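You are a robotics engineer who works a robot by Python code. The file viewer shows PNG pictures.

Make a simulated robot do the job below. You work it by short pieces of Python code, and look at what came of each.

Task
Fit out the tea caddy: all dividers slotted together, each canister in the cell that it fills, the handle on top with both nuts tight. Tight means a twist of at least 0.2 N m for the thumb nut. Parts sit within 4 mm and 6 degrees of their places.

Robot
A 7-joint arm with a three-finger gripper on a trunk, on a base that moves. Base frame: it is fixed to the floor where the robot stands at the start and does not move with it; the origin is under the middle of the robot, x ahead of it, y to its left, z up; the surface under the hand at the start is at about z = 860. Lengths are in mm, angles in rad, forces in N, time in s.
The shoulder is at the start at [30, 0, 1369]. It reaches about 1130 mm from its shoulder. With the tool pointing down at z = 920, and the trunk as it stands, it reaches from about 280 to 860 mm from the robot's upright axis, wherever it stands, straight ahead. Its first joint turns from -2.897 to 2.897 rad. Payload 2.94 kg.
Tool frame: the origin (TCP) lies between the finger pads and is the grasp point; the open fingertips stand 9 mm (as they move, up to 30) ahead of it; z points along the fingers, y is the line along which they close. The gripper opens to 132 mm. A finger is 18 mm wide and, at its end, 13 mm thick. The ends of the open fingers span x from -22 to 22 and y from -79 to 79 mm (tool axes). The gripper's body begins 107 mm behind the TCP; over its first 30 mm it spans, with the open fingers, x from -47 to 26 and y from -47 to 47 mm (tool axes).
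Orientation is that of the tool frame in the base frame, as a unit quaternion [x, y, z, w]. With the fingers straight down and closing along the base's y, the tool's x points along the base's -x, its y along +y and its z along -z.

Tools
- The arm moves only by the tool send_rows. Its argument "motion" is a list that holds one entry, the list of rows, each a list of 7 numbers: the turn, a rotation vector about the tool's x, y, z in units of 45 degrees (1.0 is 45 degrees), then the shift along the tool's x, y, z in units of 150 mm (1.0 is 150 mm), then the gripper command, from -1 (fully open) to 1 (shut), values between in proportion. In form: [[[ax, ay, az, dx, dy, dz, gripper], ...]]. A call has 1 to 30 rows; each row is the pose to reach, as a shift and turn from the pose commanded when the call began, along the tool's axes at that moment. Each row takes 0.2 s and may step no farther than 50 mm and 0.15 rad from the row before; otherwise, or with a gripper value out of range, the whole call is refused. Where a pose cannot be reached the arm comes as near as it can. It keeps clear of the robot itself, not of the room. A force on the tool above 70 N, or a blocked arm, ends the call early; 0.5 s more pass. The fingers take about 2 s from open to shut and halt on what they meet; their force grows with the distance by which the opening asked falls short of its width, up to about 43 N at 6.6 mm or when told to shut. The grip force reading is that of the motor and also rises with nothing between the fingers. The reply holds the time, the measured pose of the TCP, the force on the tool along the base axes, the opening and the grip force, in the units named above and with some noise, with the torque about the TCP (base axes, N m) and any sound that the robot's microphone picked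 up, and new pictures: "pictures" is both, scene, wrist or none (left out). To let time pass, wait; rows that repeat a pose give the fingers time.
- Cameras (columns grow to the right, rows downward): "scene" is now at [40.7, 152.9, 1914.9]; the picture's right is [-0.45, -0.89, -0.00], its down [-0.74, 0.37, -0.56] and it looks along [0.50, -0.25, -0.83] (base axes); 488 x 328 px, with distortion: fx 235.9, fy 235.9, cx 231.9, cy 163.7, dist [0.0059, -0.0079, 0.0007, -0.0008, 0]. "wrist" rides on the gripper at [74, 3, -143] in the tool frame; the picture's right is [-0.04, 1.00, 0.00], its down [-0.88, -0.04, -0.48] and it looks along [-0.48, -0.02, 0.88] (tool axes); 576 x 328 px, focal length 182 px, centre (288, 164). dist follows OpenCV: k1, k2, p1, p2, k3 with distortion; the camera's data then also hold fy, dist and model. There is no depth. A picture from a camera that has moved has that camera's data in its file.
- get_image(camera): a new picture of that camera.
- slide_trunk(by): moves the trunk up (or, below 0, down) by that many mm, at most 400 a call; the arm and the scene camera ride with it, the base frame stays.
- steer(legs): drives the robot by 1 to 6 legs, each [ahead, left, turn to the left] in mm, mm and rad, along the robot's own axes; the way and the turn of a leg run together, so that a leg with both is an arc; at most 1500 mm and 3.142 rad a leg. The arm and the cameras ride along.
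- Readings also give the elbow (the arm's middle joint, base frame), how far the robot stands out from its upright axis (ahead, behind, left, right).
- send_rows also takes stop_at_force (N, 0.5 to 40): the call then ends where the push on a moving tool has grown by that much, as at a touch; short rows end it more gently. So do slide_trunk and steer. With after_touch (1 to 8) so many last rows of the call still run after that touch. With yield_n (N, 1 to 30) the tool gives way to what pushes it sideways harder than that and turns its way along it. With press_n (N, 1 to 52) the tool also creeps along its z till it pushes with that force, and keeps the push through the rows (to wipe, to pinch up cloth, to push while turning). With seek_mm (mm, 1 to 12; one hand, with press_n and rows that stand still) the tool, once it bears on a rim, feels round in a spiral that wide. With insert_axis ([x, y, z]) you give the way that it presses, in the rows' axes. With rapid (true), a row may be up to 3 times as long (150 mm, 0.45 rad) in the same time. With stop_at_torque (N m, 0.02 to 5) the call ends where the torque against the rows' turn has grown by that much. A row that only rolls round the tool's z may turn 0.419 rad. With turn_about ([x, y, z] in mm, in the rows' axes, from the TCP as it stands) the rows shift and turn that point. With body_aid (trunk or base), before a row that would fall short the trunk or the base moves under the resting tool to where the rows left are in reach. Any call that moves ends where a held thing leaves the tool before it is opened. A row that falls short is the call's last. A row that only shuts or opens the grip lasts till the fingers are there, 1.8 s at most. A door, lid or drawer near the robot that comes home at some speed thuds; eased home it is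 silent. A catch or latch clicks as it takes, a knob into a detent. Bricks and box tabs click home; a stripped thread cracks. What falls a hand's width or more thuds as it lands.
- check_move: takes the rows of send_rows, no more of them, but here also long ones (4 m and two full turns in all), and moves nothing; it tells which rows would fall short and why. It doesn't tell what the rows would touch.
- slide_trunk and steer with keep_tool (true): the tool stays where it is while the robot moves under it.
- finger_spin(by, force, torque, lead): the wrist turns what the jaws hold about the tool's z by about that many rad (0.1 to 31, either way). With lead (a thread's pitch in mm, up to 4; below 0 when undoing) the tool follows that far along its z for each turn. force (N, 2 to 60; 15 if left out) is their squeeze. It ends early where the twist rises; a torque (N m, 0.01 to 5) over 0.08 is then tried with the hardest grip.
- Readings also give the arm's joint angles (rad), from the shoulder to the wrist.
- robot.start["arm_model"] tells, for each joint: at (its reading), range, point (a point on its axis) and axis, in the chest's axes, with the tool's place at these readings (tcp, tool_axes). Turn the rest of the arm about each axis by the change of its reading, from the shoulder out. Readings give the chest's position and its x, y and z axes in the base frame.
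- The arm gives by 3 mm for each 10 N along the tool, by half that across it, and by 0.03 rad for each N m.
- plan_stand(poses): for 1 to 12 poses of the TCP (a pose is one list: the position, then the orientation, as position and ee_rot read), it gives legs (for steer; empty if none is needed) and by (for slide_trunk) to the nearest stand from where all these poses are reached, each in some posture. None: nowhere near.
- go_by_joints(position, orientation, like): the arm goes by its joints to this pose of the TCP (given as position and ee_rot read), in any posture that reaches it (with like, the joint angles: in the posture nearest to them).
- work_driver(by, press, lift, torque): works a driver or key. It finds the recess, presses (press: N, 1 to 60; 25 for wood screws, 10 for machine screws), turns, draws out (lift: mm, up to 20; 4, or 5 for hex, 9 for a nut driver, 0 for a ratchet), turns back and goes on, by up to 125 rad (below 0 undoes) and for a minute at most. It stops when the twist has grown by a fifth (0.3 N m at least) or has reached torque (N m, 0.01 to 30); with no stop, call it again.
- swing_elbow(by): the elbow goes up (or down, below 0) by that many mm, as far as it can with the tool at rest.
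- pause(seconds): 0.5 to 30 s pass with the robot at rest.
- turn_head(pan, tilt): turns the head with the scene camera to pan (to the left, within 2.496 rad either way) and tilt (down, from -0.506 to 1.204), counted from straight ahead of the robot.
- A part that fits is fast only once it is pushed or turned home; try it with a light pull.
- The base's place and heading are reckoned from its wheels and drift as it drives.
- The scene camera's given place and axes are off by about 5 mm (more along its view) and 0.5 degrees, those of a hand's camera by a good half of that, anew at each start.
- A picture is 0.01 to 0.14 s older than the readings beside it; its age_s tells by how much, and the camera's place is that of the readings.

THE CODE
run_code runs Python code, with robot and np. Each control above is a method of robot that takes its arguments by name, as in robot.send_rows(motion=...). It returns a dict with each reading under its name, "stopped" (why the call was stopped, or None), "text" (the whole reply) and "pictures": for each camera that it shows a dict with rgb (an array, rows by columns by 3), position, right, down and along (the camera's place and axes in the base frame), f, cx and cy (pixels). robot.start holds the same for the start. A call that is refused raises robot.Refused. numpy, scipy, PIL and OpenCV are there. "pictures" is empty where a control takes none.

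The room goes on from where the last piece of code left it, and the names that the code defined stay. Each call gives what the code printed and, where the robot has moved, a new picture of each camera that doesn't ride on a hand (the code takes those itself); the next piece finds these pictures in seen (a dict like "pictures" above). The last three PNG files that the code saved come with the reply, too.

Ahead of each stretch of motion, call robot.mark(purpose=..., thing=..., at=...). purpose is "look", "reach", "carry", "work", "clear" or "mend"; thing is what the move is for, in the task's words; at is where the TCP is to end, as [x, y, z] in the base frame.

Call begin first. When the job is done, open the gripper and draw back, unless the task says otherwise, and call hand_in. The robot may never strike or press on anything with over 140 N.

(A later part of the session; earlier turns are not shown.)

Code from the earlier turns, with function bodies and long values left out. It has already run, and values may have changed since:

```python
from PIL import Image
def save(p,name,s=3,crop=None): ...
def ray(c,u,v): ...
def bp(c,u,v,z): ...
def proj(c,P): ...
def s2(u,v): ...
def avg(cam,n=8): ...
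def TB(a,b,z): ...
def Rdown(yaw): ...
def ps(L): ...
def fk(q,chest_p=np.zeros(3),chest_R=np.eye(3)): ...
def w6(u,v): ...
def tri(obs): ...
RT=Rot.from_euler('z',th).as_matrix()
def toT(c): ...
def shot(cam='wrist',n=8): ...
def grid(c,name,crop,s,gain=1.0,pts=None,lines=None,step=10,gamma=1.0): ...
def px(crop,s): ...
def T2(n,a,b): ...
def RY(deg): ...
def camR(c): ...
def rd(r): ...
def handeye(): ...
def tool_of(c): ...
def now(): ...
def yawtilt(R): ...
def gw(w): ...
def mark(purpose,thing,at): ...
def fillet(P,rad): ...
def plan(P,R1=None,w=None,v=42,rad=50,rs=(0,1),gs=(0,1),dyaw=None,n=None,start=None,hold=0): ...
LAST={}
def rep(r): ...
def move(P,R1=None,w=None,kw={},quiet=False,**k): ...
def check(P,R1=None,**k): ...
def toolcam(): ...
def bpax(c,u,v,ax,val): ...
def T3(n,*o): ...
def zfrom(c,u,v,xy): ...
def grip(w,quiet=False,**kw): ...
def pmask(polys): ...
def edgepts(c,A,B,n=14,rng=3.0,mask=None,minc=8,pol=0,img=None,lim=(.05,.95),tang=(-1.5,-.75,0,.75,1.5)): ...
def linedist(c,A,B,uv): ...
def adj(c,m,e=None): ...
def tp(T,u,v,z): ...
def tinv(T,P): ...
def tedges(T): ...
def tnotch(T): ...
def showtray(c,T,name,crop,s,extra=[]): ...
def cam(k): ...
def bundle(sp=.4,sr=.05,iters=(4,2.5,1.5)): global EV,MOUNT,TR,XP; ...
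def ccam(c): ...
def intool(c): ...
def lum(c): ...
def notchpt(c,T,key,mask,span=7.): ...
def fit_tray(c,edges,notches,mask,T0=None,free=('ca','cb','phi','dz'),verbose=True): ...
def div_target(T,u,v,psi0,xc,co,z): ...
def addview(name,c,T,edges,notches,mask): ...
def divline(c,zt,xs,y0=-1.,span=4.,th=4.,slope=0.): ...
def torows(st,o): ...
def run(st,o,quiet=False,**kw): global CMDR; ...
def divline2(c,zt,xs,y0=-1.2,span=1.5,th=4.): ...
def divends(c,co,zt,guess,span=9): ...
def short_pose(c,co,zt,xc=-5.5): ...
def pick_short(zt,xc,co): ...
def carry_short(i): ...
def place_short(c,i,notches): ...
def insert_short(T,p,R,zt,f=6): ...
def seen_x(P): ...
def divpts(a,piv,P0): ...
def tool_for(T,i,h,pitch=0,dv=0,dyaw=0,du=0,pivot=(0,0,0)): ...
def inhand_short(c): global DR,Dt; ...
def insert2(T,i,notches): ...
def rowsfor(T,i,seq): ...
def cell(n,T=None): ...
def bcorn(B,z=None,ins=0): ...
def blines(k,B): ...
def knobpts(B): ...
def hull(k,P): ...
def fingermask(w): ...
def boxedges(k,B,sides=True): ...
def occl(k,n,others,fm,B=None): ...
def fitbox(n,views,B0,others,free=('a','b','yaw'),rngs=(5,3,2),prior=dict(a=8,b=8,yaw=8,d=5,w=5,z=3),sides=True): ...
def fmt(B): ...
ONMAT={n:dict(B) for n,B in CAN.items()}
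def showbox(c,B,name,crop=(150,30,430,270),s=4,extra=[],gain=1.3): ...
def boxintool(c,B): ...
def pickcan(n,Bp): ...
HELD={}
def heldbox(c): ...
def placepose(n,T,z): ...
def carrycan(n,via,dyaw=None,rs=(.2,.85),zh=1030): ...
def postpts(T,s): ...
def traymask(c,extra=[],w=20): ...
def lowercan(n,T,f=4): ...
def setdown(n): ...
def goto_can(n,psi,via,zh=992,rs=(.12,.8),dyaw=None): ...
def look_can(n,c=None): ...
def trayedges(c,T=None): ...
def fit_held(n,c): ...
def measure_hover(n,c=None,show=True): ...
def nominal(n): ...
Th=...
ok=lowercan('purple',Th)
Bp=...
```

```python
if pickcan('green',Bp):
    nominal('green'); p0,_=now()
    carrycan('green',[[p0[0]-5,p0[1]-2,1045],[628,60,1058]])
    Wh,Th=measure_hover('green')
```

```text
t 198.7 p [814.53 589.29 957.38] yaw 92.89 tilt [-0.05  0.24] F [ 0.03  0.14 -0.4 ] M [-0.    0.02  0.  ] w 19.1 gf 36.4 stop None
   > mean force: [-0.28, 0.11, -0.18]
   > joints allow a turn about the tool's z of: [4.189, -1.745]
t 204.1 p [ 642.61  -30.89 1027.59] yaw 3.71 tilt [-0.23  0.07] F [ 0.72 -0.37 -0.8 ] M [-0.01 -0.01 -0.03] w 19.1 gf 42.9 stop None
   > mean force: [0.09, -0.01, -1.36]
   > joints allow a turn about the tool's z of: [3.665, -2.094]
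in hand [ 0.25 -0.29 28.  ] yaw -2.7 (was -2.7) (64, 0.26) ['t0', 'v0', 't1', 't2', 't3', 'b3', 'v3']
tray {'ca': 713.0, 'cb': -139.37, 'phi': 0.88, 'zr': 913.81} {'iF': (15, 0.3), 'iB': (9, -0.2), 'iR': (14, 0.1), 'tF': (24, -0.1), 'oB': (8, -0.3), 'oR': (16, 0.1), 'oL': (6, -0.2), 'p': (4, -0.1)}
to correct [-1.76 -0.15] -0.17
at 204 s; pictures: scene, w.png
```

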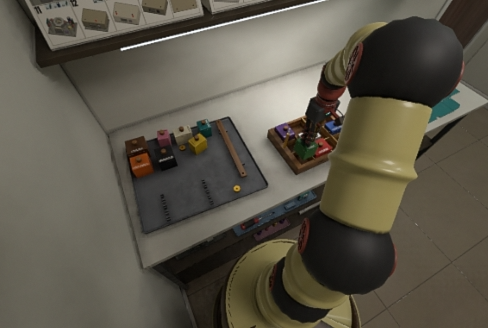

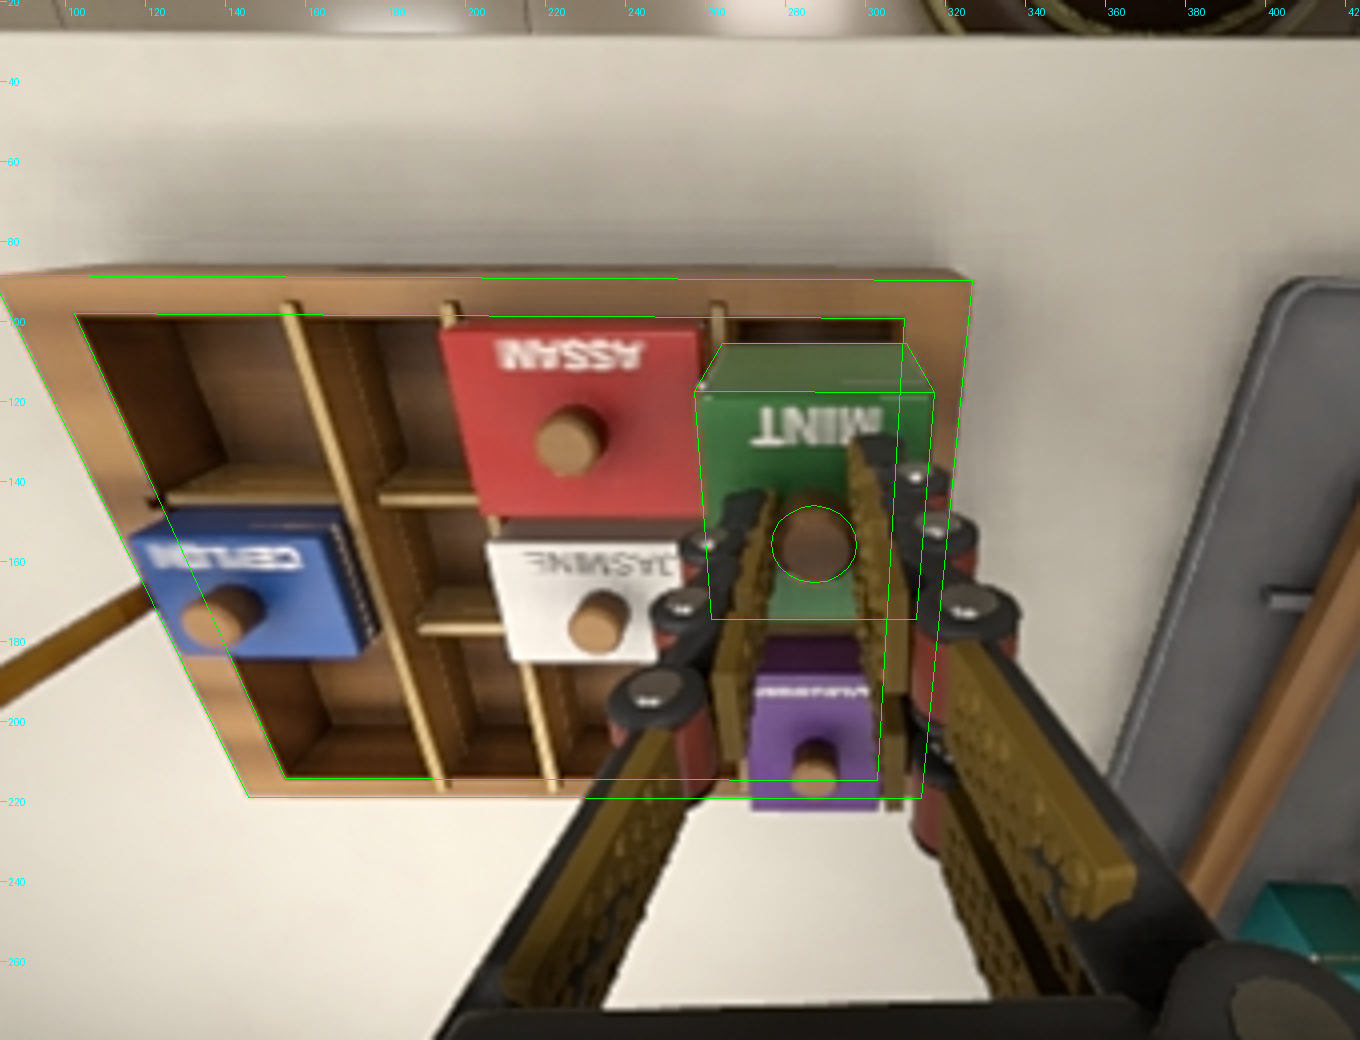

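```python
ok=lowercan('green',Th)
if ok:
    setdown('green')
    Bp=goto_can('yellow',ONMAT['yellow']['yaw'],[[635,70,1020],[830,300,1000]],zh=990)
    Sx=shot('scene',6); grid(Sx,'s.png',(120,10,300,170),6,1.3)
```

```text
green stop: stopped in row 11: F [0.5  0.69 0.1 ] off its place [ 0.2  -1.19  1.37]
t 212.9 p [894.71 338.11 991.85] yaw -71.80 tilt [0.4  0.05] F [ 0.5   0.33 -0.1 ] M [-0.    0.02  0.02] w 32.2 gf 0.0 stop None
   > mean force: [0.07, -0.09, 0.16]
   > joints allow a turn about the tool's z of: [1.571, -4.189]
yellow a 896.7 b 336.4 yaw -71.9 d 63.3 w 45.0 z 930.0 (78, 0.35) ['t0', 'v0', 't1', 't2', 't3', 'b3', 'v3'] cell [66.87 48.77]
at 213 s; pictures: scene, w2.png, s.png
```

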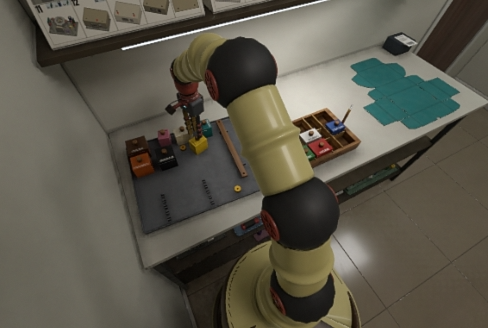

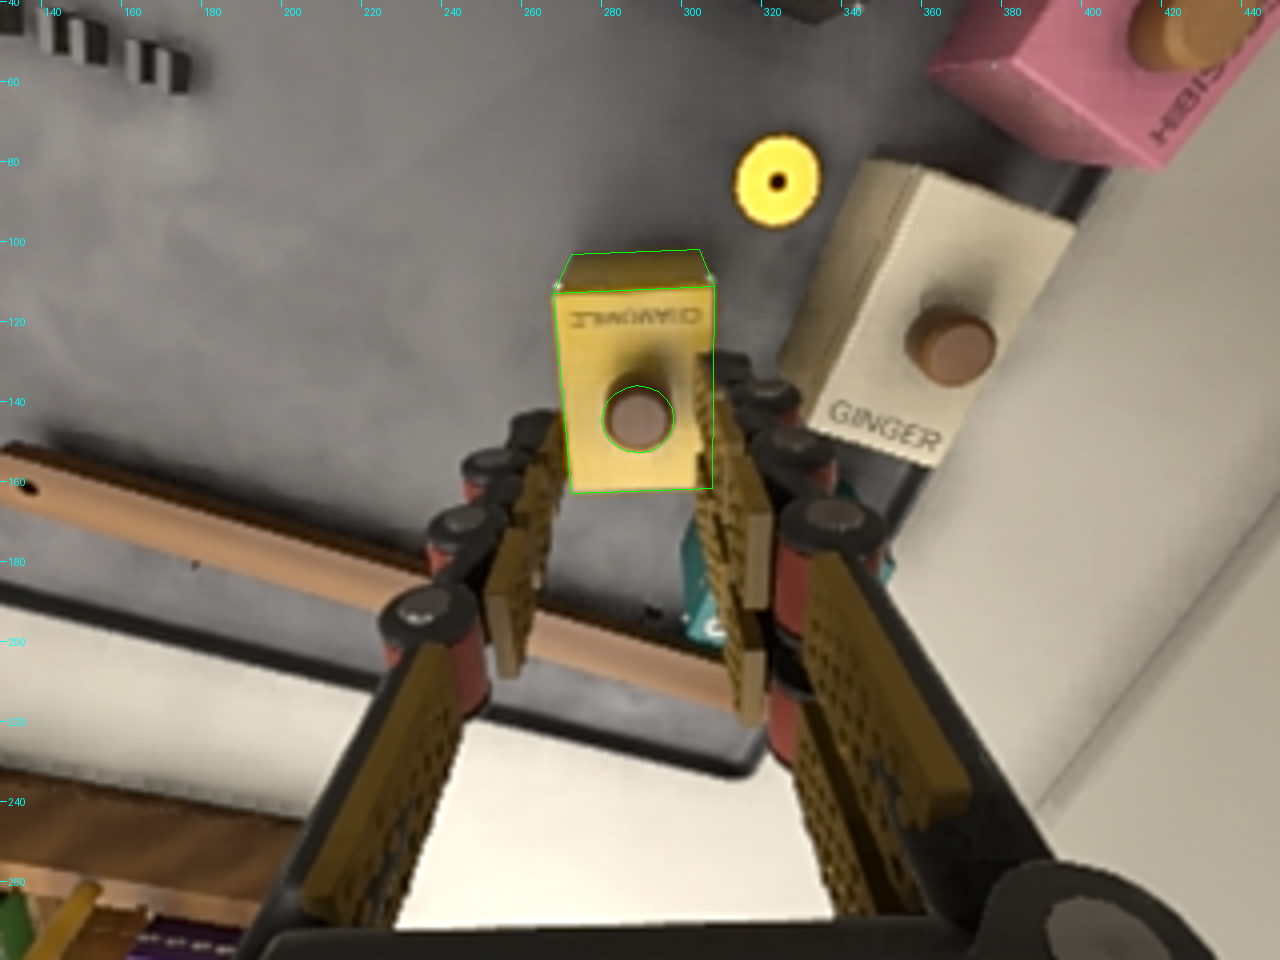

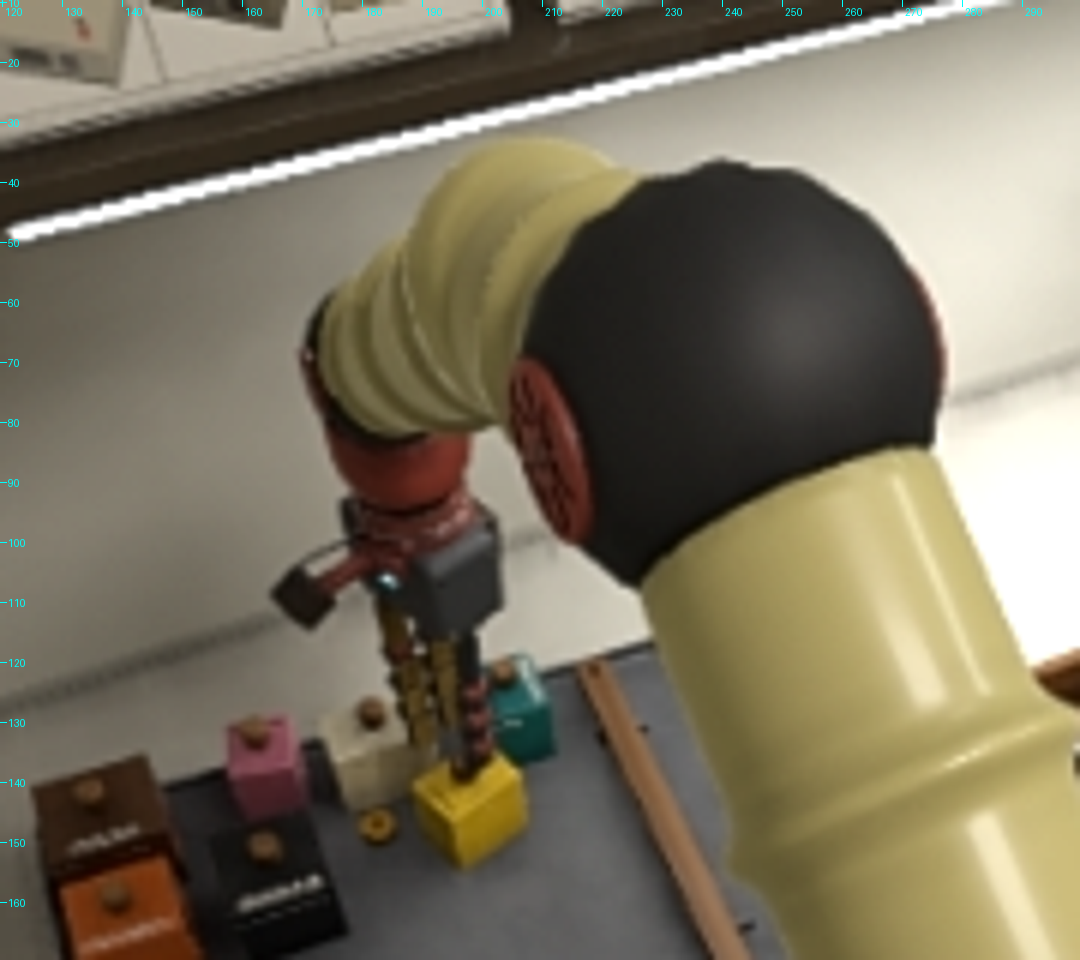

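```python
if pickcan('yellow',Bp):
    nominal('yellow'); p0,_=now()
    carrycan('yellow',[[p0[0]-2,p0[1],1000],[800,270,1040],[628,50,1058]],rs=(.25,.85))
    Wh,Th=measure_hover('yellow')
```

```text
t 216.1 p [897.09 336.59 957.35] yaw -72.20 tilt [-0.19 -0.05] F [-0.27  0.78  0.9 ] M [-0.02 -0.01 -0.01] w 19.0 gf 43.3 stop None
   > mean force: [0.22, 0.12, 0.31]
   > joints allow a turn about the tool's z of: [1.745, -4.189]
t 221.2 p [ 641.98 -177.14 1027.81] yaw 0.85 tilt [-0.24 -0.25] F [ 0.53  0.11 -1.7 ] M [-0.02 -0.    0.02] w 19.0 gf 43.0 stop None
   > mean force: [-0.06, -0.23, -1.31]
   > joints allow a turn about the tool's z of: [3.84, -2.094]
in hand [ 0.76 -0.06 28.  ] yaw 1.0 (was -0.1) (65, 0.29) ['t0', 'v0', 't1', 't2', 't3', 'b3', 'v3']
tray {'ca': 712.01, 'cb': -137.58, 'phi': 0.91, 'zr': 914.55} {'iF': (9, 0.2), 'iB': (5, -0.4), 'iR': (8, 0.1), 'iL': (6, -0.0), 'tF': (24, -0.0), 'oB': (5, -0.2), 'oR': (14, 0.1), 'oL': (21, -0.0), 'p': (4, -0.0)}
to correct [0.67 0.2 ] -0.89
at 221 s; pictures: scene, w.png
```

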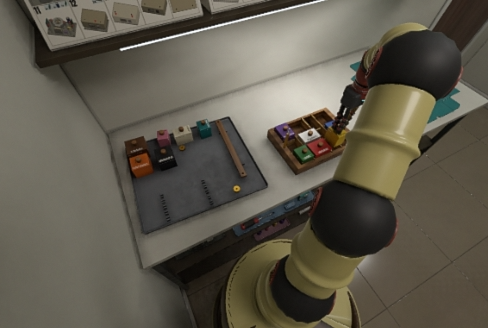

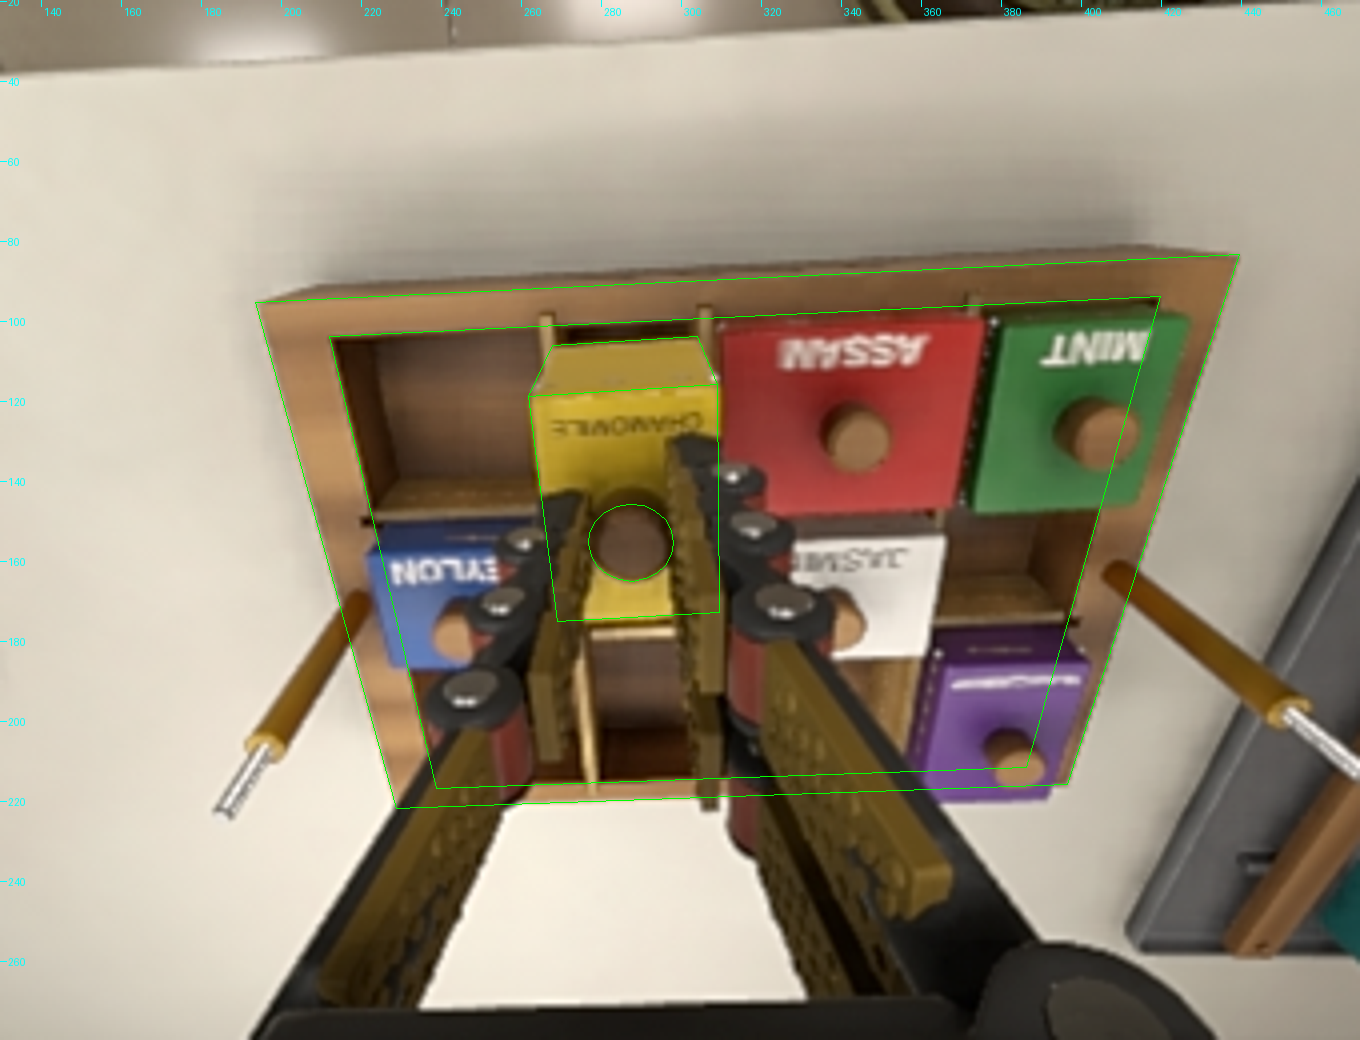

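```python
ok=lowercan('yellow',Th)
if ok:
    setdown('yellow')
    Bp=goto_can('black',ONMAT['black']['yaw'],[[635,60,1020],[830,430,1000]],zh=990)
```

```text
yellow stop: stopped in row 11: F [-0.8  -0.05  0.6 ] off its place [ 0.42 -0.51  1.79]
t 231.1 p [886.92 480.68 990.37] yaw -2.96 tilt [-0.11 -0.14] F [-0.72  0.37 -0.3 ] M [-0.02 -0.01 -0.01] w 32.2 gf 0.1 stop None
   > mean force: [-0.03, -0.07, 0.05]
   > joints allow a turn about the tool's z of: [2.618, -3.142]
black a 889.0 b 480.6 yaw -3.0 d 72.3 w 69.8 z 930.0 (74, 0.36) ['t0', 'v0', 't1', 't2', 't3', 'b3', 'v3'] cell [78.43 72.76]
at 231 s; pictures: scene, w2.png
```

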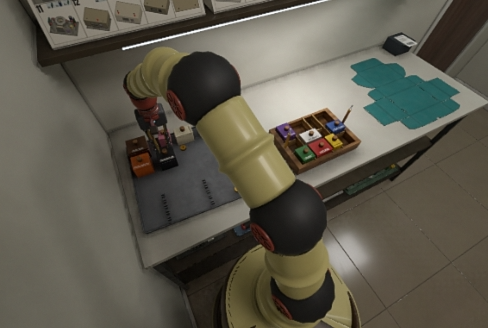

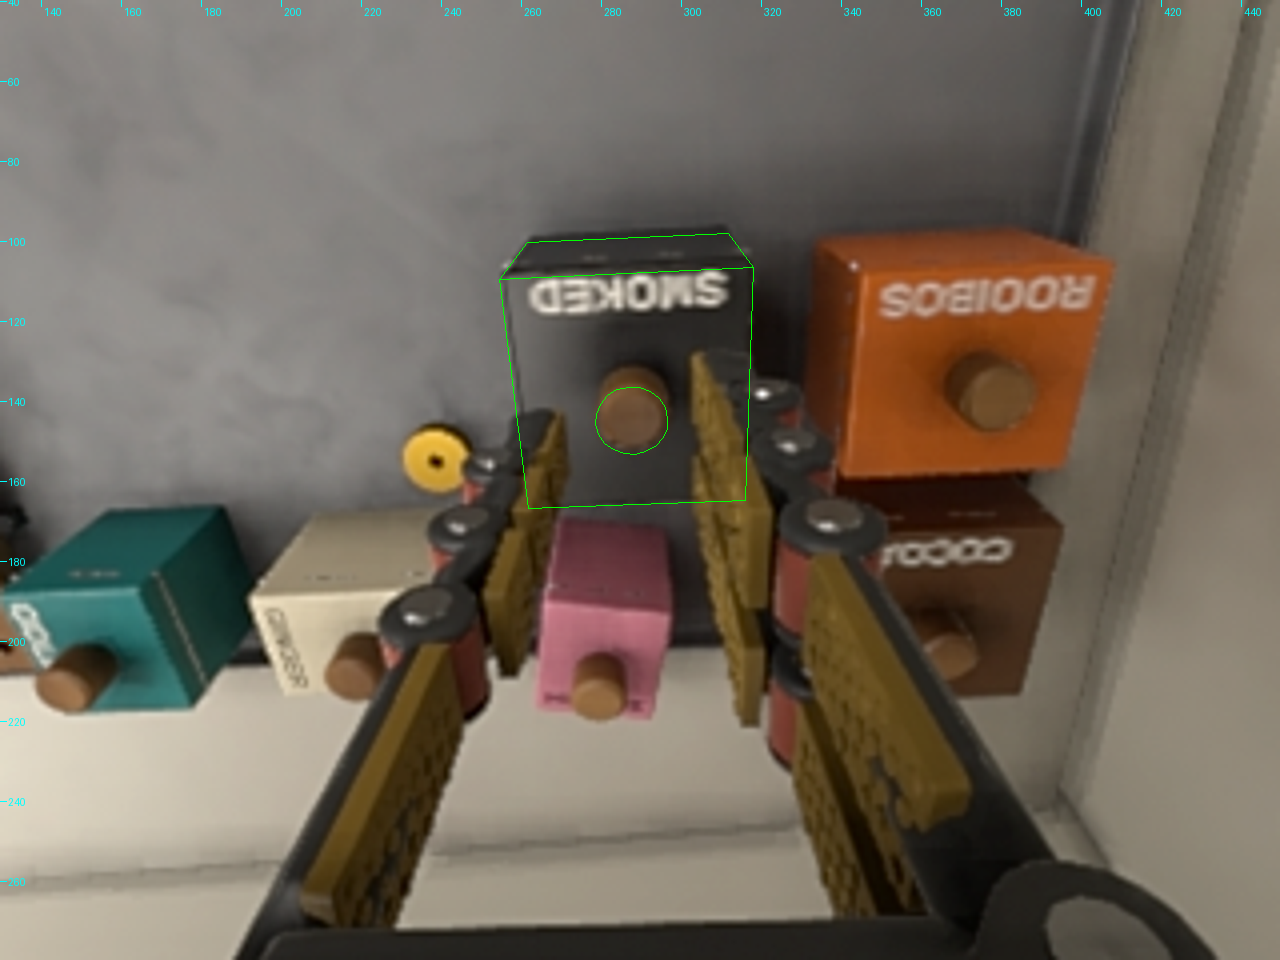

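```python
Bp.update(a=887.7,d=74.4,w=68.8)
if pickcan('black',Bp):
    nominal('black'); p0,_=now()
    carrycan('black',[[p0[0]-2,p0[1],1000],[815,380,1045],[808,0,1058]],rs=(.25,.85))
    Wh,Th=measure_hover('black')
    showbox(Wh,heldbox(Wh),'w2.png',(235,85,340,195),9,gain=1.6)
```

```text
t 234.4 p [887.32 479.13 958.39] yaw -2.89 tilt [-0.06 -0.  ] F [-0.75  0.23 -0.3 ] M [-0.02 -0.    0.02] w 19.3 gf 42.6 stop None
   > mean force: [0.15, -0.48, -0.11]
   > joints allow a turn about the tool's z of: [2.618, -3.142]
t 240.3 p [ 779.47 -237.96 1029.08] yaw 1.33 tilt [0.09 0.09] F [-0.33 -0.22 -1.5 ] M [ 0.01 -0.01  0.02] w 19.3 gf 42.7 stop None
   > mean force: [0.01, -0.1, -1.71]
   > joints allow a turn about the tool's z of: [3.84, -2.094]
in hand [-0.25 -0.08 28.  ] yaw 0.1 (was -0.1) (60, 0.61) ['t0', 'v0', 't1', 't2', 't3', 'b3', 'v3']
tray {'ca': 712.56, 'cb': -139.07, 'phi': 0.86, 'zr': 914.76} {'iB': (10, 0.1), 'iR': (5, -0.0), 'iL': (7, -0.0), 'oB': (9, -0.0), 'oR': (15, 0.1), 'oL': (5, 0.2), 'p': (4, -0.0)}
to correct [-0.67 -3.12] -0.61
at 240 s; pictures: scene, w.png, w2.png
```

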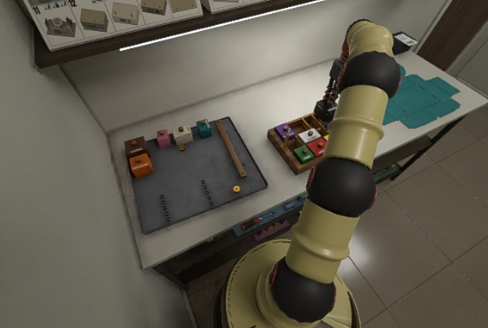

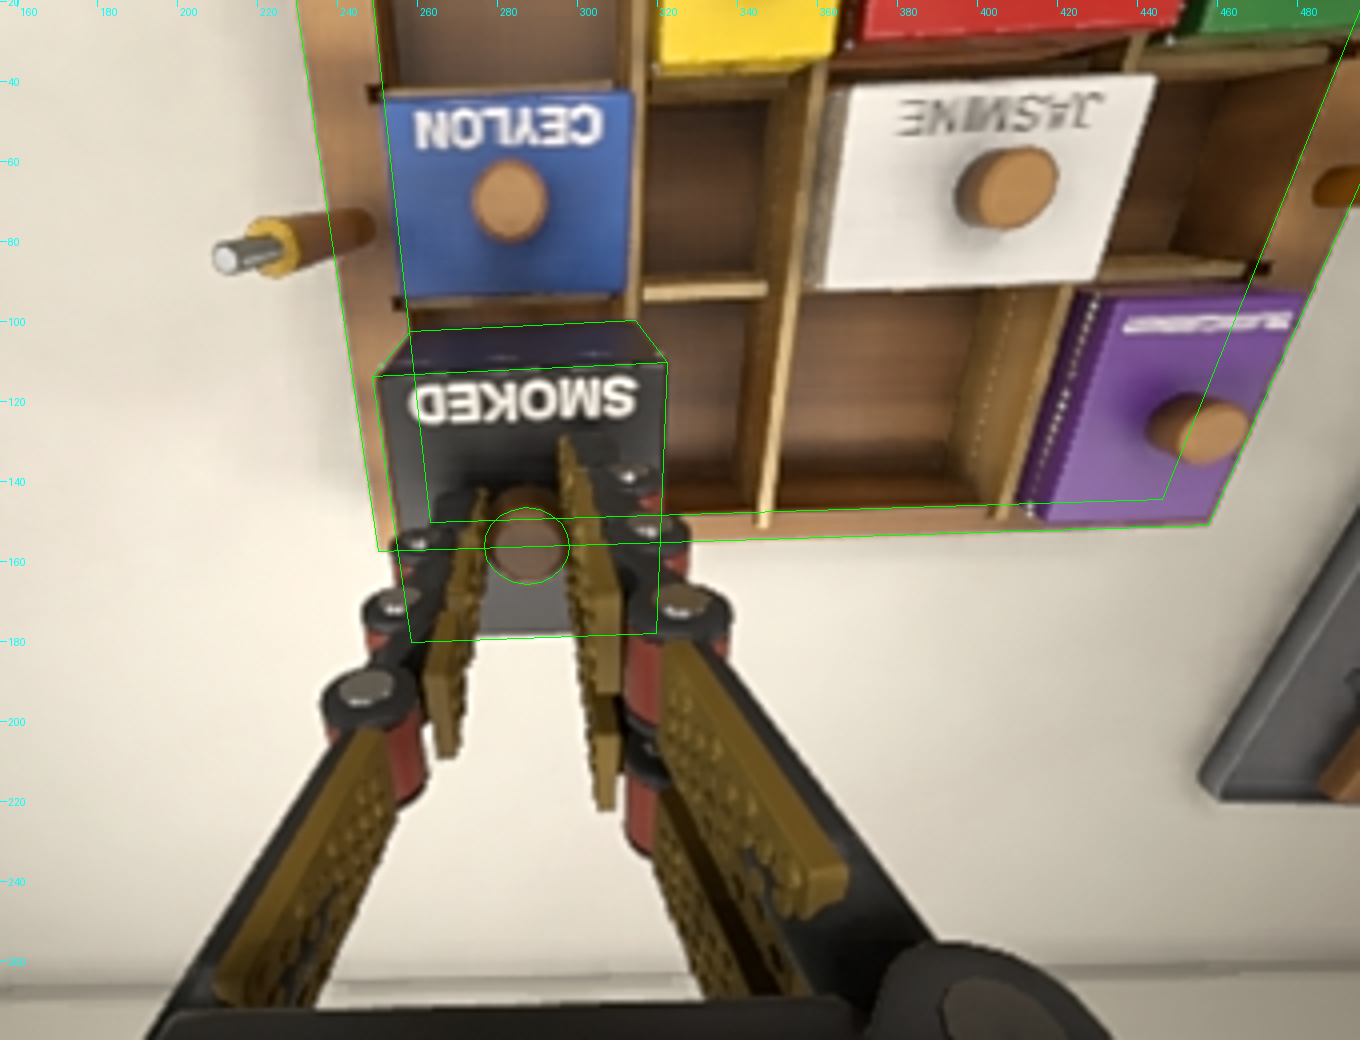

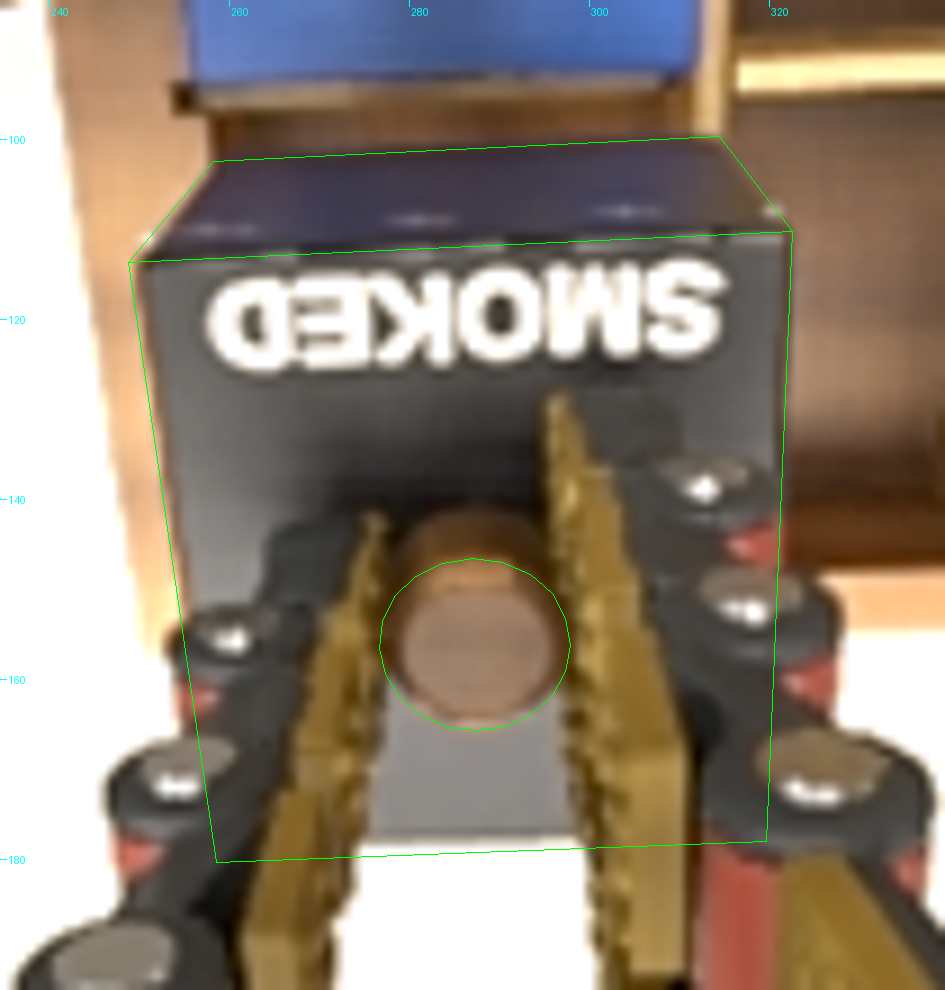

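```python
ok=lowercan('black',Th)
if ok:
    setdown('black')
    ONMAT['orange'].update(a=889.5,b=578.5,yaw=-1.)
    Bp=goto_can('orange',ONMAT['orange']['yaw'],[[805,0,1022],[830,520,1000]],zh=990)
```

```text
black stop: stopped in row 11: F [ 0.41 -0.45  0.1 ] off its place [ 0.85 -0.77  1.99]
t 250.6 p [889.56 577.78 991.4 ] yaw -0.88 tilt [-0.   -0.31] F [-0.19  0.83 -0.4 ] M [-0.01  0.01  0.  ] w 31.9 gf 0.1 stop None
   > mean force: [-0.04, -0.05, 0.03]
   > joints allow a turn about the tool's z of: [2.618, -3.316]
orange a 893.3 b 581.9 yaw -2.1 d 60.6 w 71.0 z 930.0 (70, 0.32) ['t0', 'v0', 't1', 't2', 't3', 'b3', 'v3'] cell [66.87 72.76]
at 251 s; pictures: scene, w2.png
```

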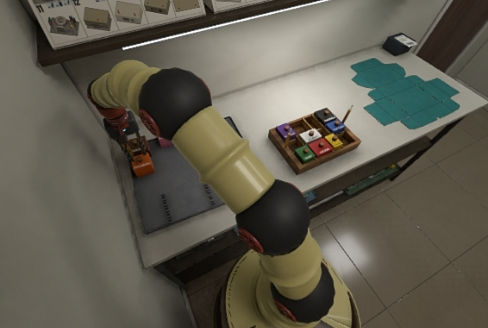

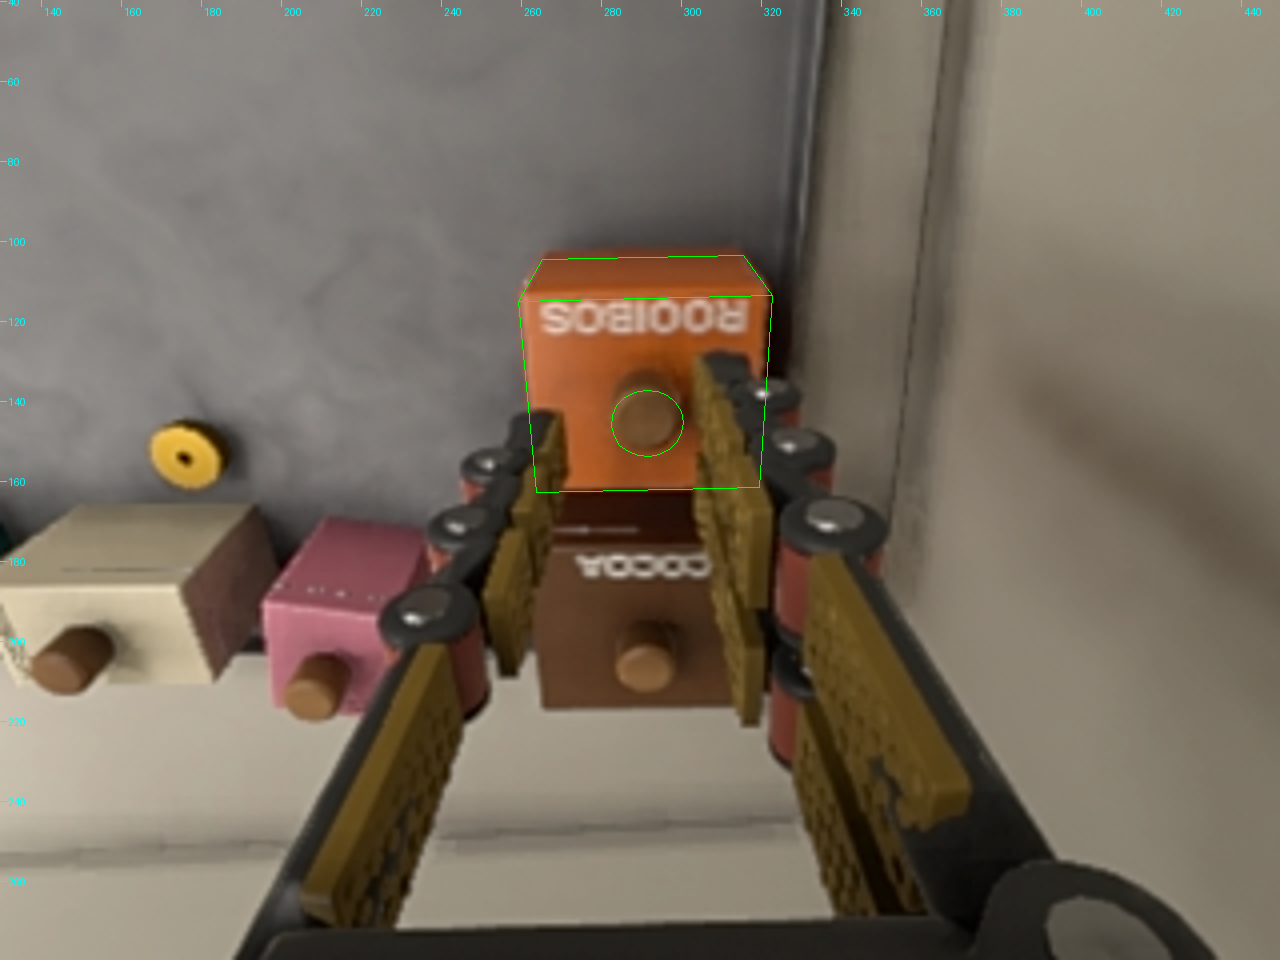

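```python
Bp.update(a=892.1,d=62.9,w=68.8)
if pickcan('orange',Bp):
    nominal('orange'); p0,_=now()
    carrycan('orange',[[p0[0]-2,p0[1]-1,1000],[800,490,1045],[628,50,1058]],rs=(.25,.85))
    Wh,Th=measure_hover('orange')
```

```text
t 253.8 p [892.15 582.57 958.72] yaw -0.82 tilt [0.25 0.07] F [-0.03 -0.14 -0.7 ] M [ 0.04 -0.02 -0.02] w 19.1 gf 41.1 stop None
   > mean force: [-0.13, -0.1, -0.08]
   > joints allow a turn about the tool's z of: [2.618, -3.316]
t 260.4 p [ 644.38 -243.55 1028.35] yaw 2.00 tilt [-0.25 -0.05] F [-0.64 -0.66 -1.3 ] M [-0.02 -0.    0.01] w 19.1 gf 42.9 stop None
   > mean force: [-0.01, -0.19, -1.23]
   > joints allow a turn about the tool's z of: [3.84, -1.92]
in hand [ 0.14  1.13 28.01] yaw 1.0 (was -1.3) (60, 0.56) ['t0', 'v0', 't1', 't2', 't3', 'b3', 'v3']
tray {'ca': 712.88, 'cb': -139.37, 'phi': 0.83, 'zr': 915.09} {'iF': (5, 0.2), 'iL': (5, -0.1), 'tF': (24, -0.1), 'oR': (5, -0.1), 'oL': (5, -0.0), 'p': (4, -0.0)}
to correct [-0.59 -1.04] -2.22
at 260 s; pictures: scene, w.png
```

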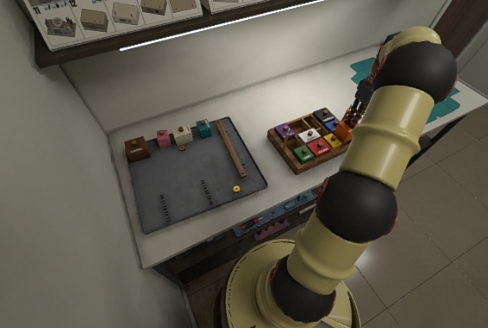

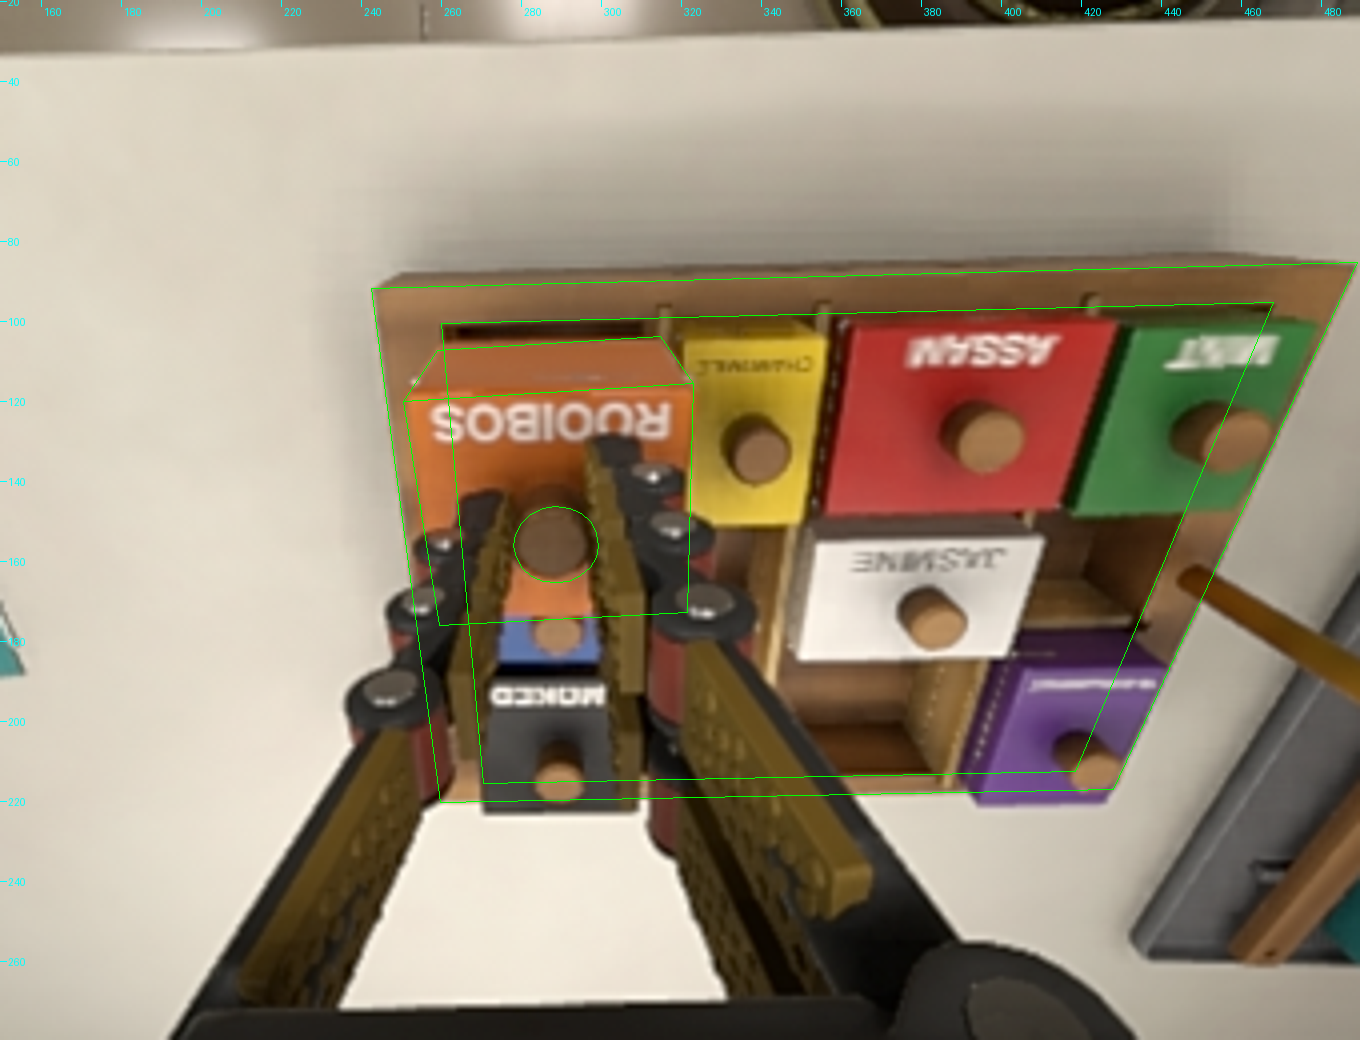

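```python
k=ccam(Wh); B1=heldbox(Wh); H0=dict(HELD); HELD.update(t=np.array([.3,0,28.]),yaw=-1.0); B2=heldbox(Wh)
a=grid(Wh,None,(240,95,335,150),12,1.3); b=grid(Wh,None,(240,95,335,150),12,1.3,lines=blines(k,B2))
im=Image.new('RGB',(a.width,a.height*2)); im.paste(a,(0,0)); im.paste(b,(0,a.height)); im.save('w.png')
```

```text
at 260 s; pictures: w.png
```

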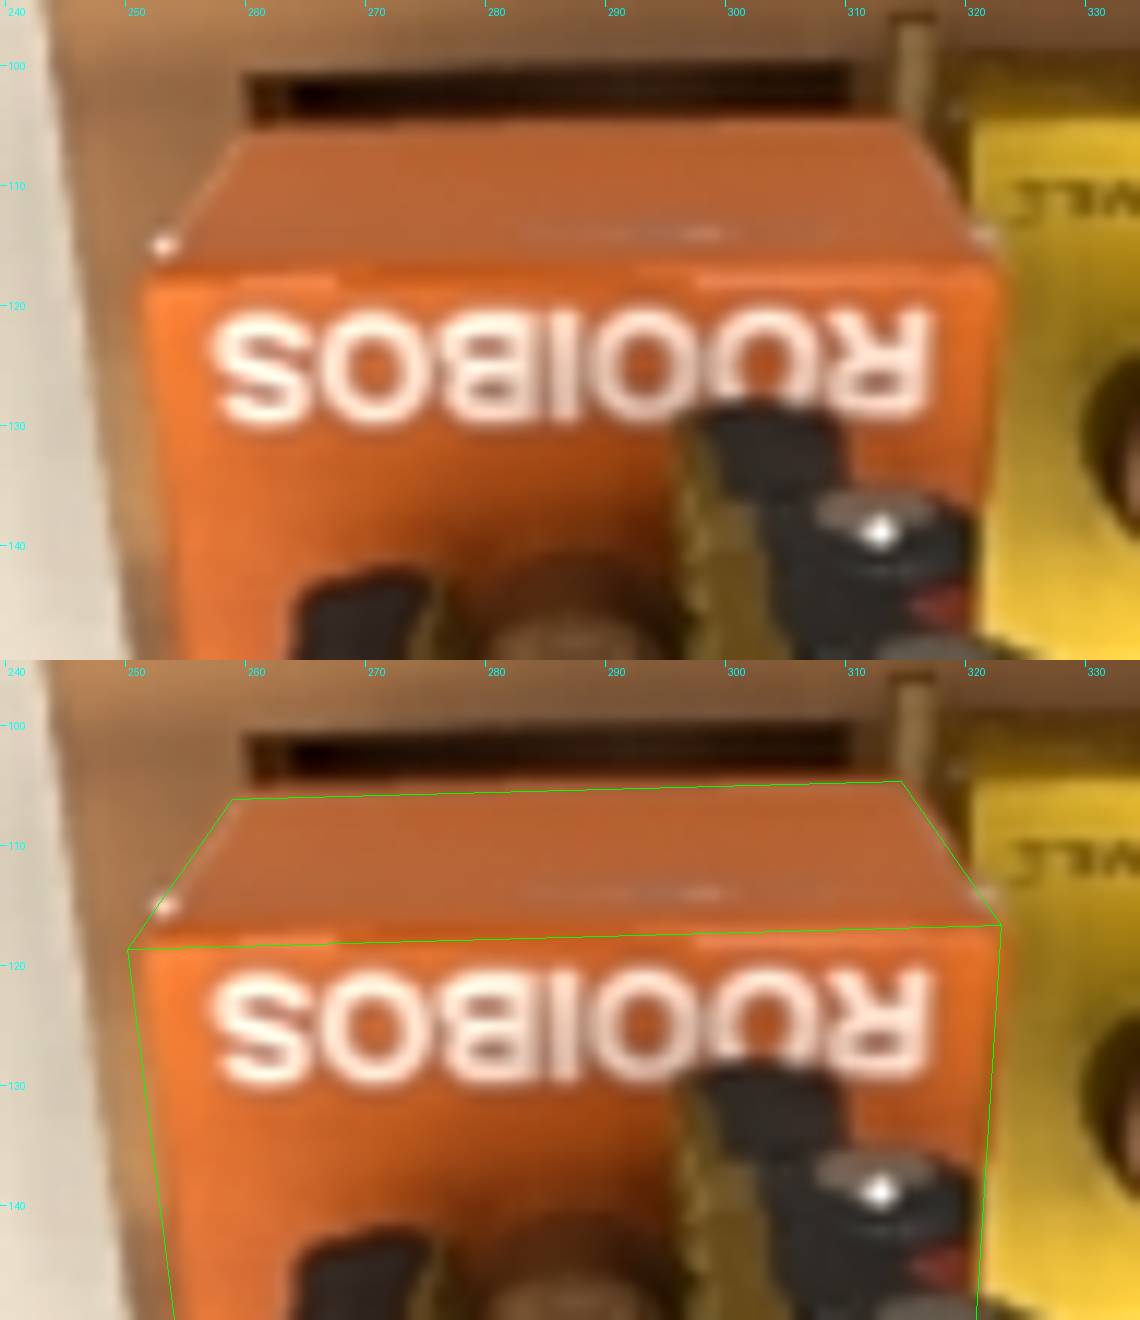

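```python
HELD.update(t=np.array([.5,.2,28.]),yaw=-1.3)
_be=boxedges
def boxedges(k,B,sides=True): return [e for e in _be(k,B,sides) if e[0]!='t3' or not any(x[0]=='b3' for x in _be(k,B,sides))]
def shelfgap(r=None):
    r=r or LAST['r']; pts,_=fk(r['joint angles'],np.array(r['chest position']),np.array(r['chest axes']).T); pts=pts@RT; pts+=now()[0]-pts[-1]
    out=[]
    for (i,j,r0,r1) in ((3,4,65,60),(4,5,60,45)):
        for t in np.linspace(0,1,30):
            q=pts[i]*(1-t)+pts[j]*t; out.append(np.hypot(max(975-q[0],0),max(1320-q[2],0))-(r0+(r1-r0)*t))
    return round(min(out),1),pts[3:6]
def goto_back(n,psi,via,back=40,zh=984):
    B=ONMAT[n]; p0,_=now(); mark('reach',n+' canister',[B['a'],B['b'],958])
    r=move([[p0[0],p0[1],1020]]+via+[[B['a']-back-70,B['b'],zh+4],[B['a']-back,B['b'],zh]],RY(psi),rad=45,rs=(.12,.75),hold=2); print('shelf gap',shelfgap())
    return look_can(n)
ok=lowercan('orange',Th)
if ok:
    setdown('orange')
    Bp=goto_back('teal',ONMAT['teal']['yaw']-90,[[635,60,1020]],back=25)
```

```text
orange stop: stopped in row 11: F [0.56 0.25 0.4 ] off its place [3.26 0.15 1.67]
t 269.8 p [937.92 279.04 988.6 ] yaw -1.24 tilt [ 0.07 -0.08] F [ 0.47 -0.53  0.1 ] M [ 0.01 -0.03  0.02] w 32.0 gf 0.1 stop None
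   > mean force: [0.32, -0.1, 0.21]
   > joints allow a turn about the tool's z of: [2.967, -2.967]
shelf gap (np.float64(28.9), array([[ 566.43,  302.74, 1441.86],
       [ 700.1 ,  294.51, 1406.46],
       [ 936.9 ,  279.5 , 1256.61]]))
teal a 967.0 b 277.1 yaw 88.0 d 51.0 w 57.2 z 930.0 (50, 0.13) ['t0', 't2', 'b2', 'v3'] cell [55.03 60.64]
at 270 s; pictures: scene, w2.png
```

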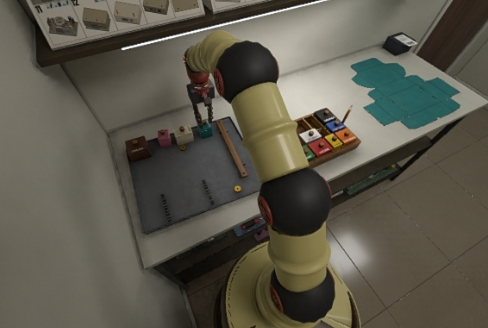

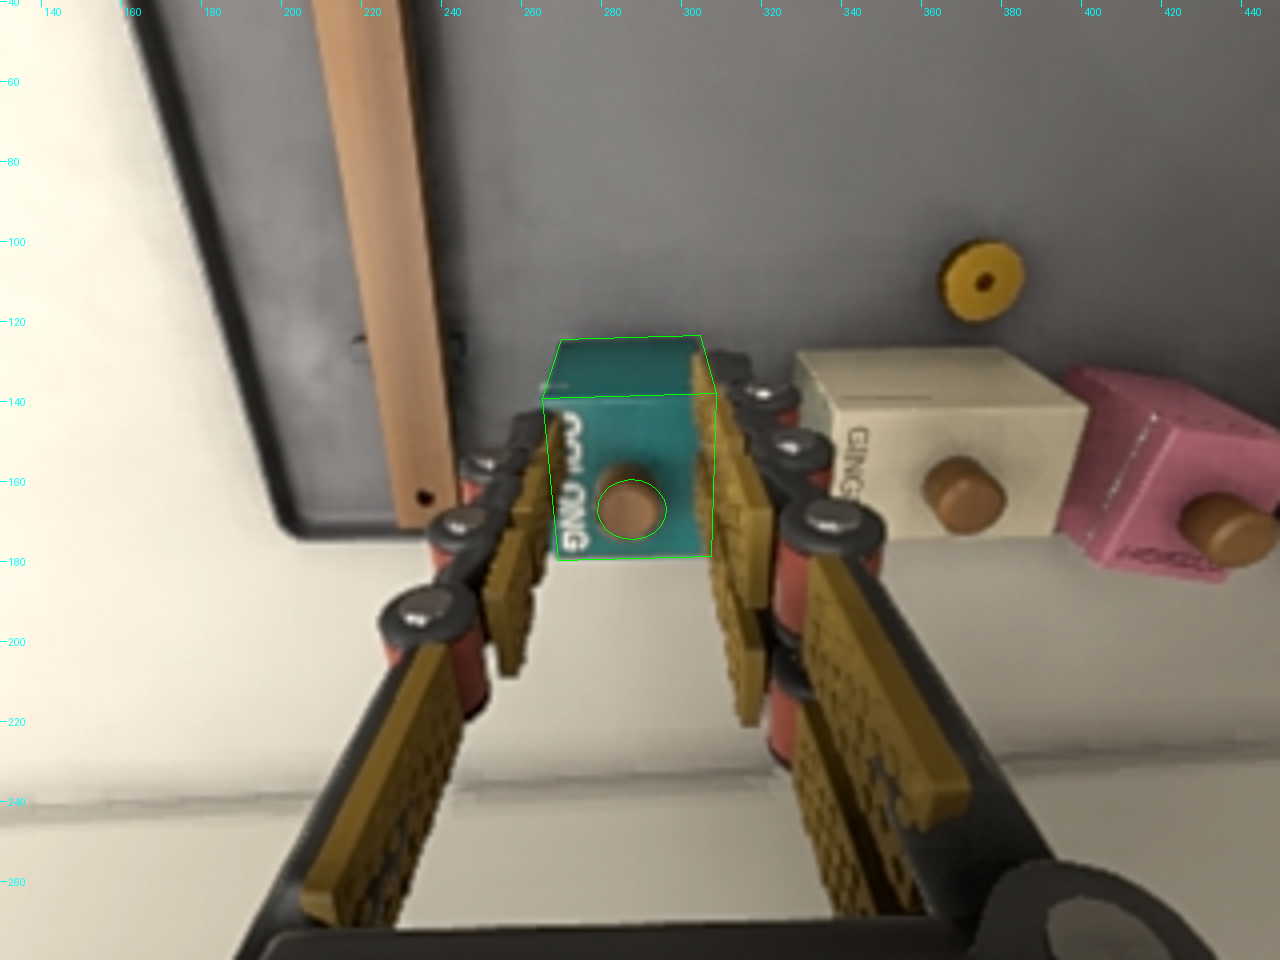

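```python
def pickcan(n,Bp):
    p0,Rn=now(); R=RY(yawtilt(Rn)[0]); q=np.array([Bp['a'],Bp['b'],Bp['z']+28])-R@[0,-.1,0]
    r=move([[q[0],q[1],970],q],R,v=10,rad=6,rs=(0,.3),kw=dict(stop_at_force=6),quiet=True)
    if r['stopped']: rep(r); return False
    grip(0); HELD.update(n=n,t=np.array([0.3,-.1,28.]),yaw=Bp['yaw']-yawtilt(R)[0],B=dict(Bp)); return True
if pickcan('teal',Bp):
    nominal('teal'); p0,_=now(); print(shelfgap(LAST['r'])[0])
    carrycan('teal',[[p0[0]-1,p0[1],978],[890,p0[1],990],[815,200,1058],[800,-55,1058],[725,-60,1058]],rs=(.22,.7))
    Wh,Th=measure_hover('teal')
```

```text
t 273.4 p [968.59 277.62 955.91] yaw -1.27 tilt [ 0.14 -0.08] F [0.64 0.3  0.6 ] M [-0.03  0.01  0.04] w 19.3 gf 41.0 stop None
   > mean force: [-0.07, 0.09, -0.15]
   > joints allow a turn about the tool's z of: [2.967, -2.967]
37.8
t 279.6 p [ 705.08  -29.28 1029.79] yaw -88.33 tilt [0.15 0.4 ] F [ 0.59  0.38 -0.3 ] M [ 0.03  0.01 -0.02] w 19.3 gf 42.6 stop None
   > mean force: [0.09, -0.02, -1.23]
   > joints allow a turn about the tool's z of: [2.094, -3.84]
in hand [-0.21  0.14 28.  ] yaw 87.9 (was 89.2) (63, 0.43) ['t0', 't2', 'b2', 'v2', 't3', 'v3']
tray {'ca': 712.71, 'cb': -137.72, 'phi': 0.78, 'zr': 915.2} {'iB': (5, 0.0), 'iL': (4, 0.6), 'oF': (1, 0.1), 'oB': (6, 0.0), 'tL': (23, -0.1), 'L0': (1, 0.1), 'L1': (1, -0.1), 'p': (4, 0.0)}
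to correct [0.22 0.8 ] 1.23
at 280 s; pictures: scene, w.png
```

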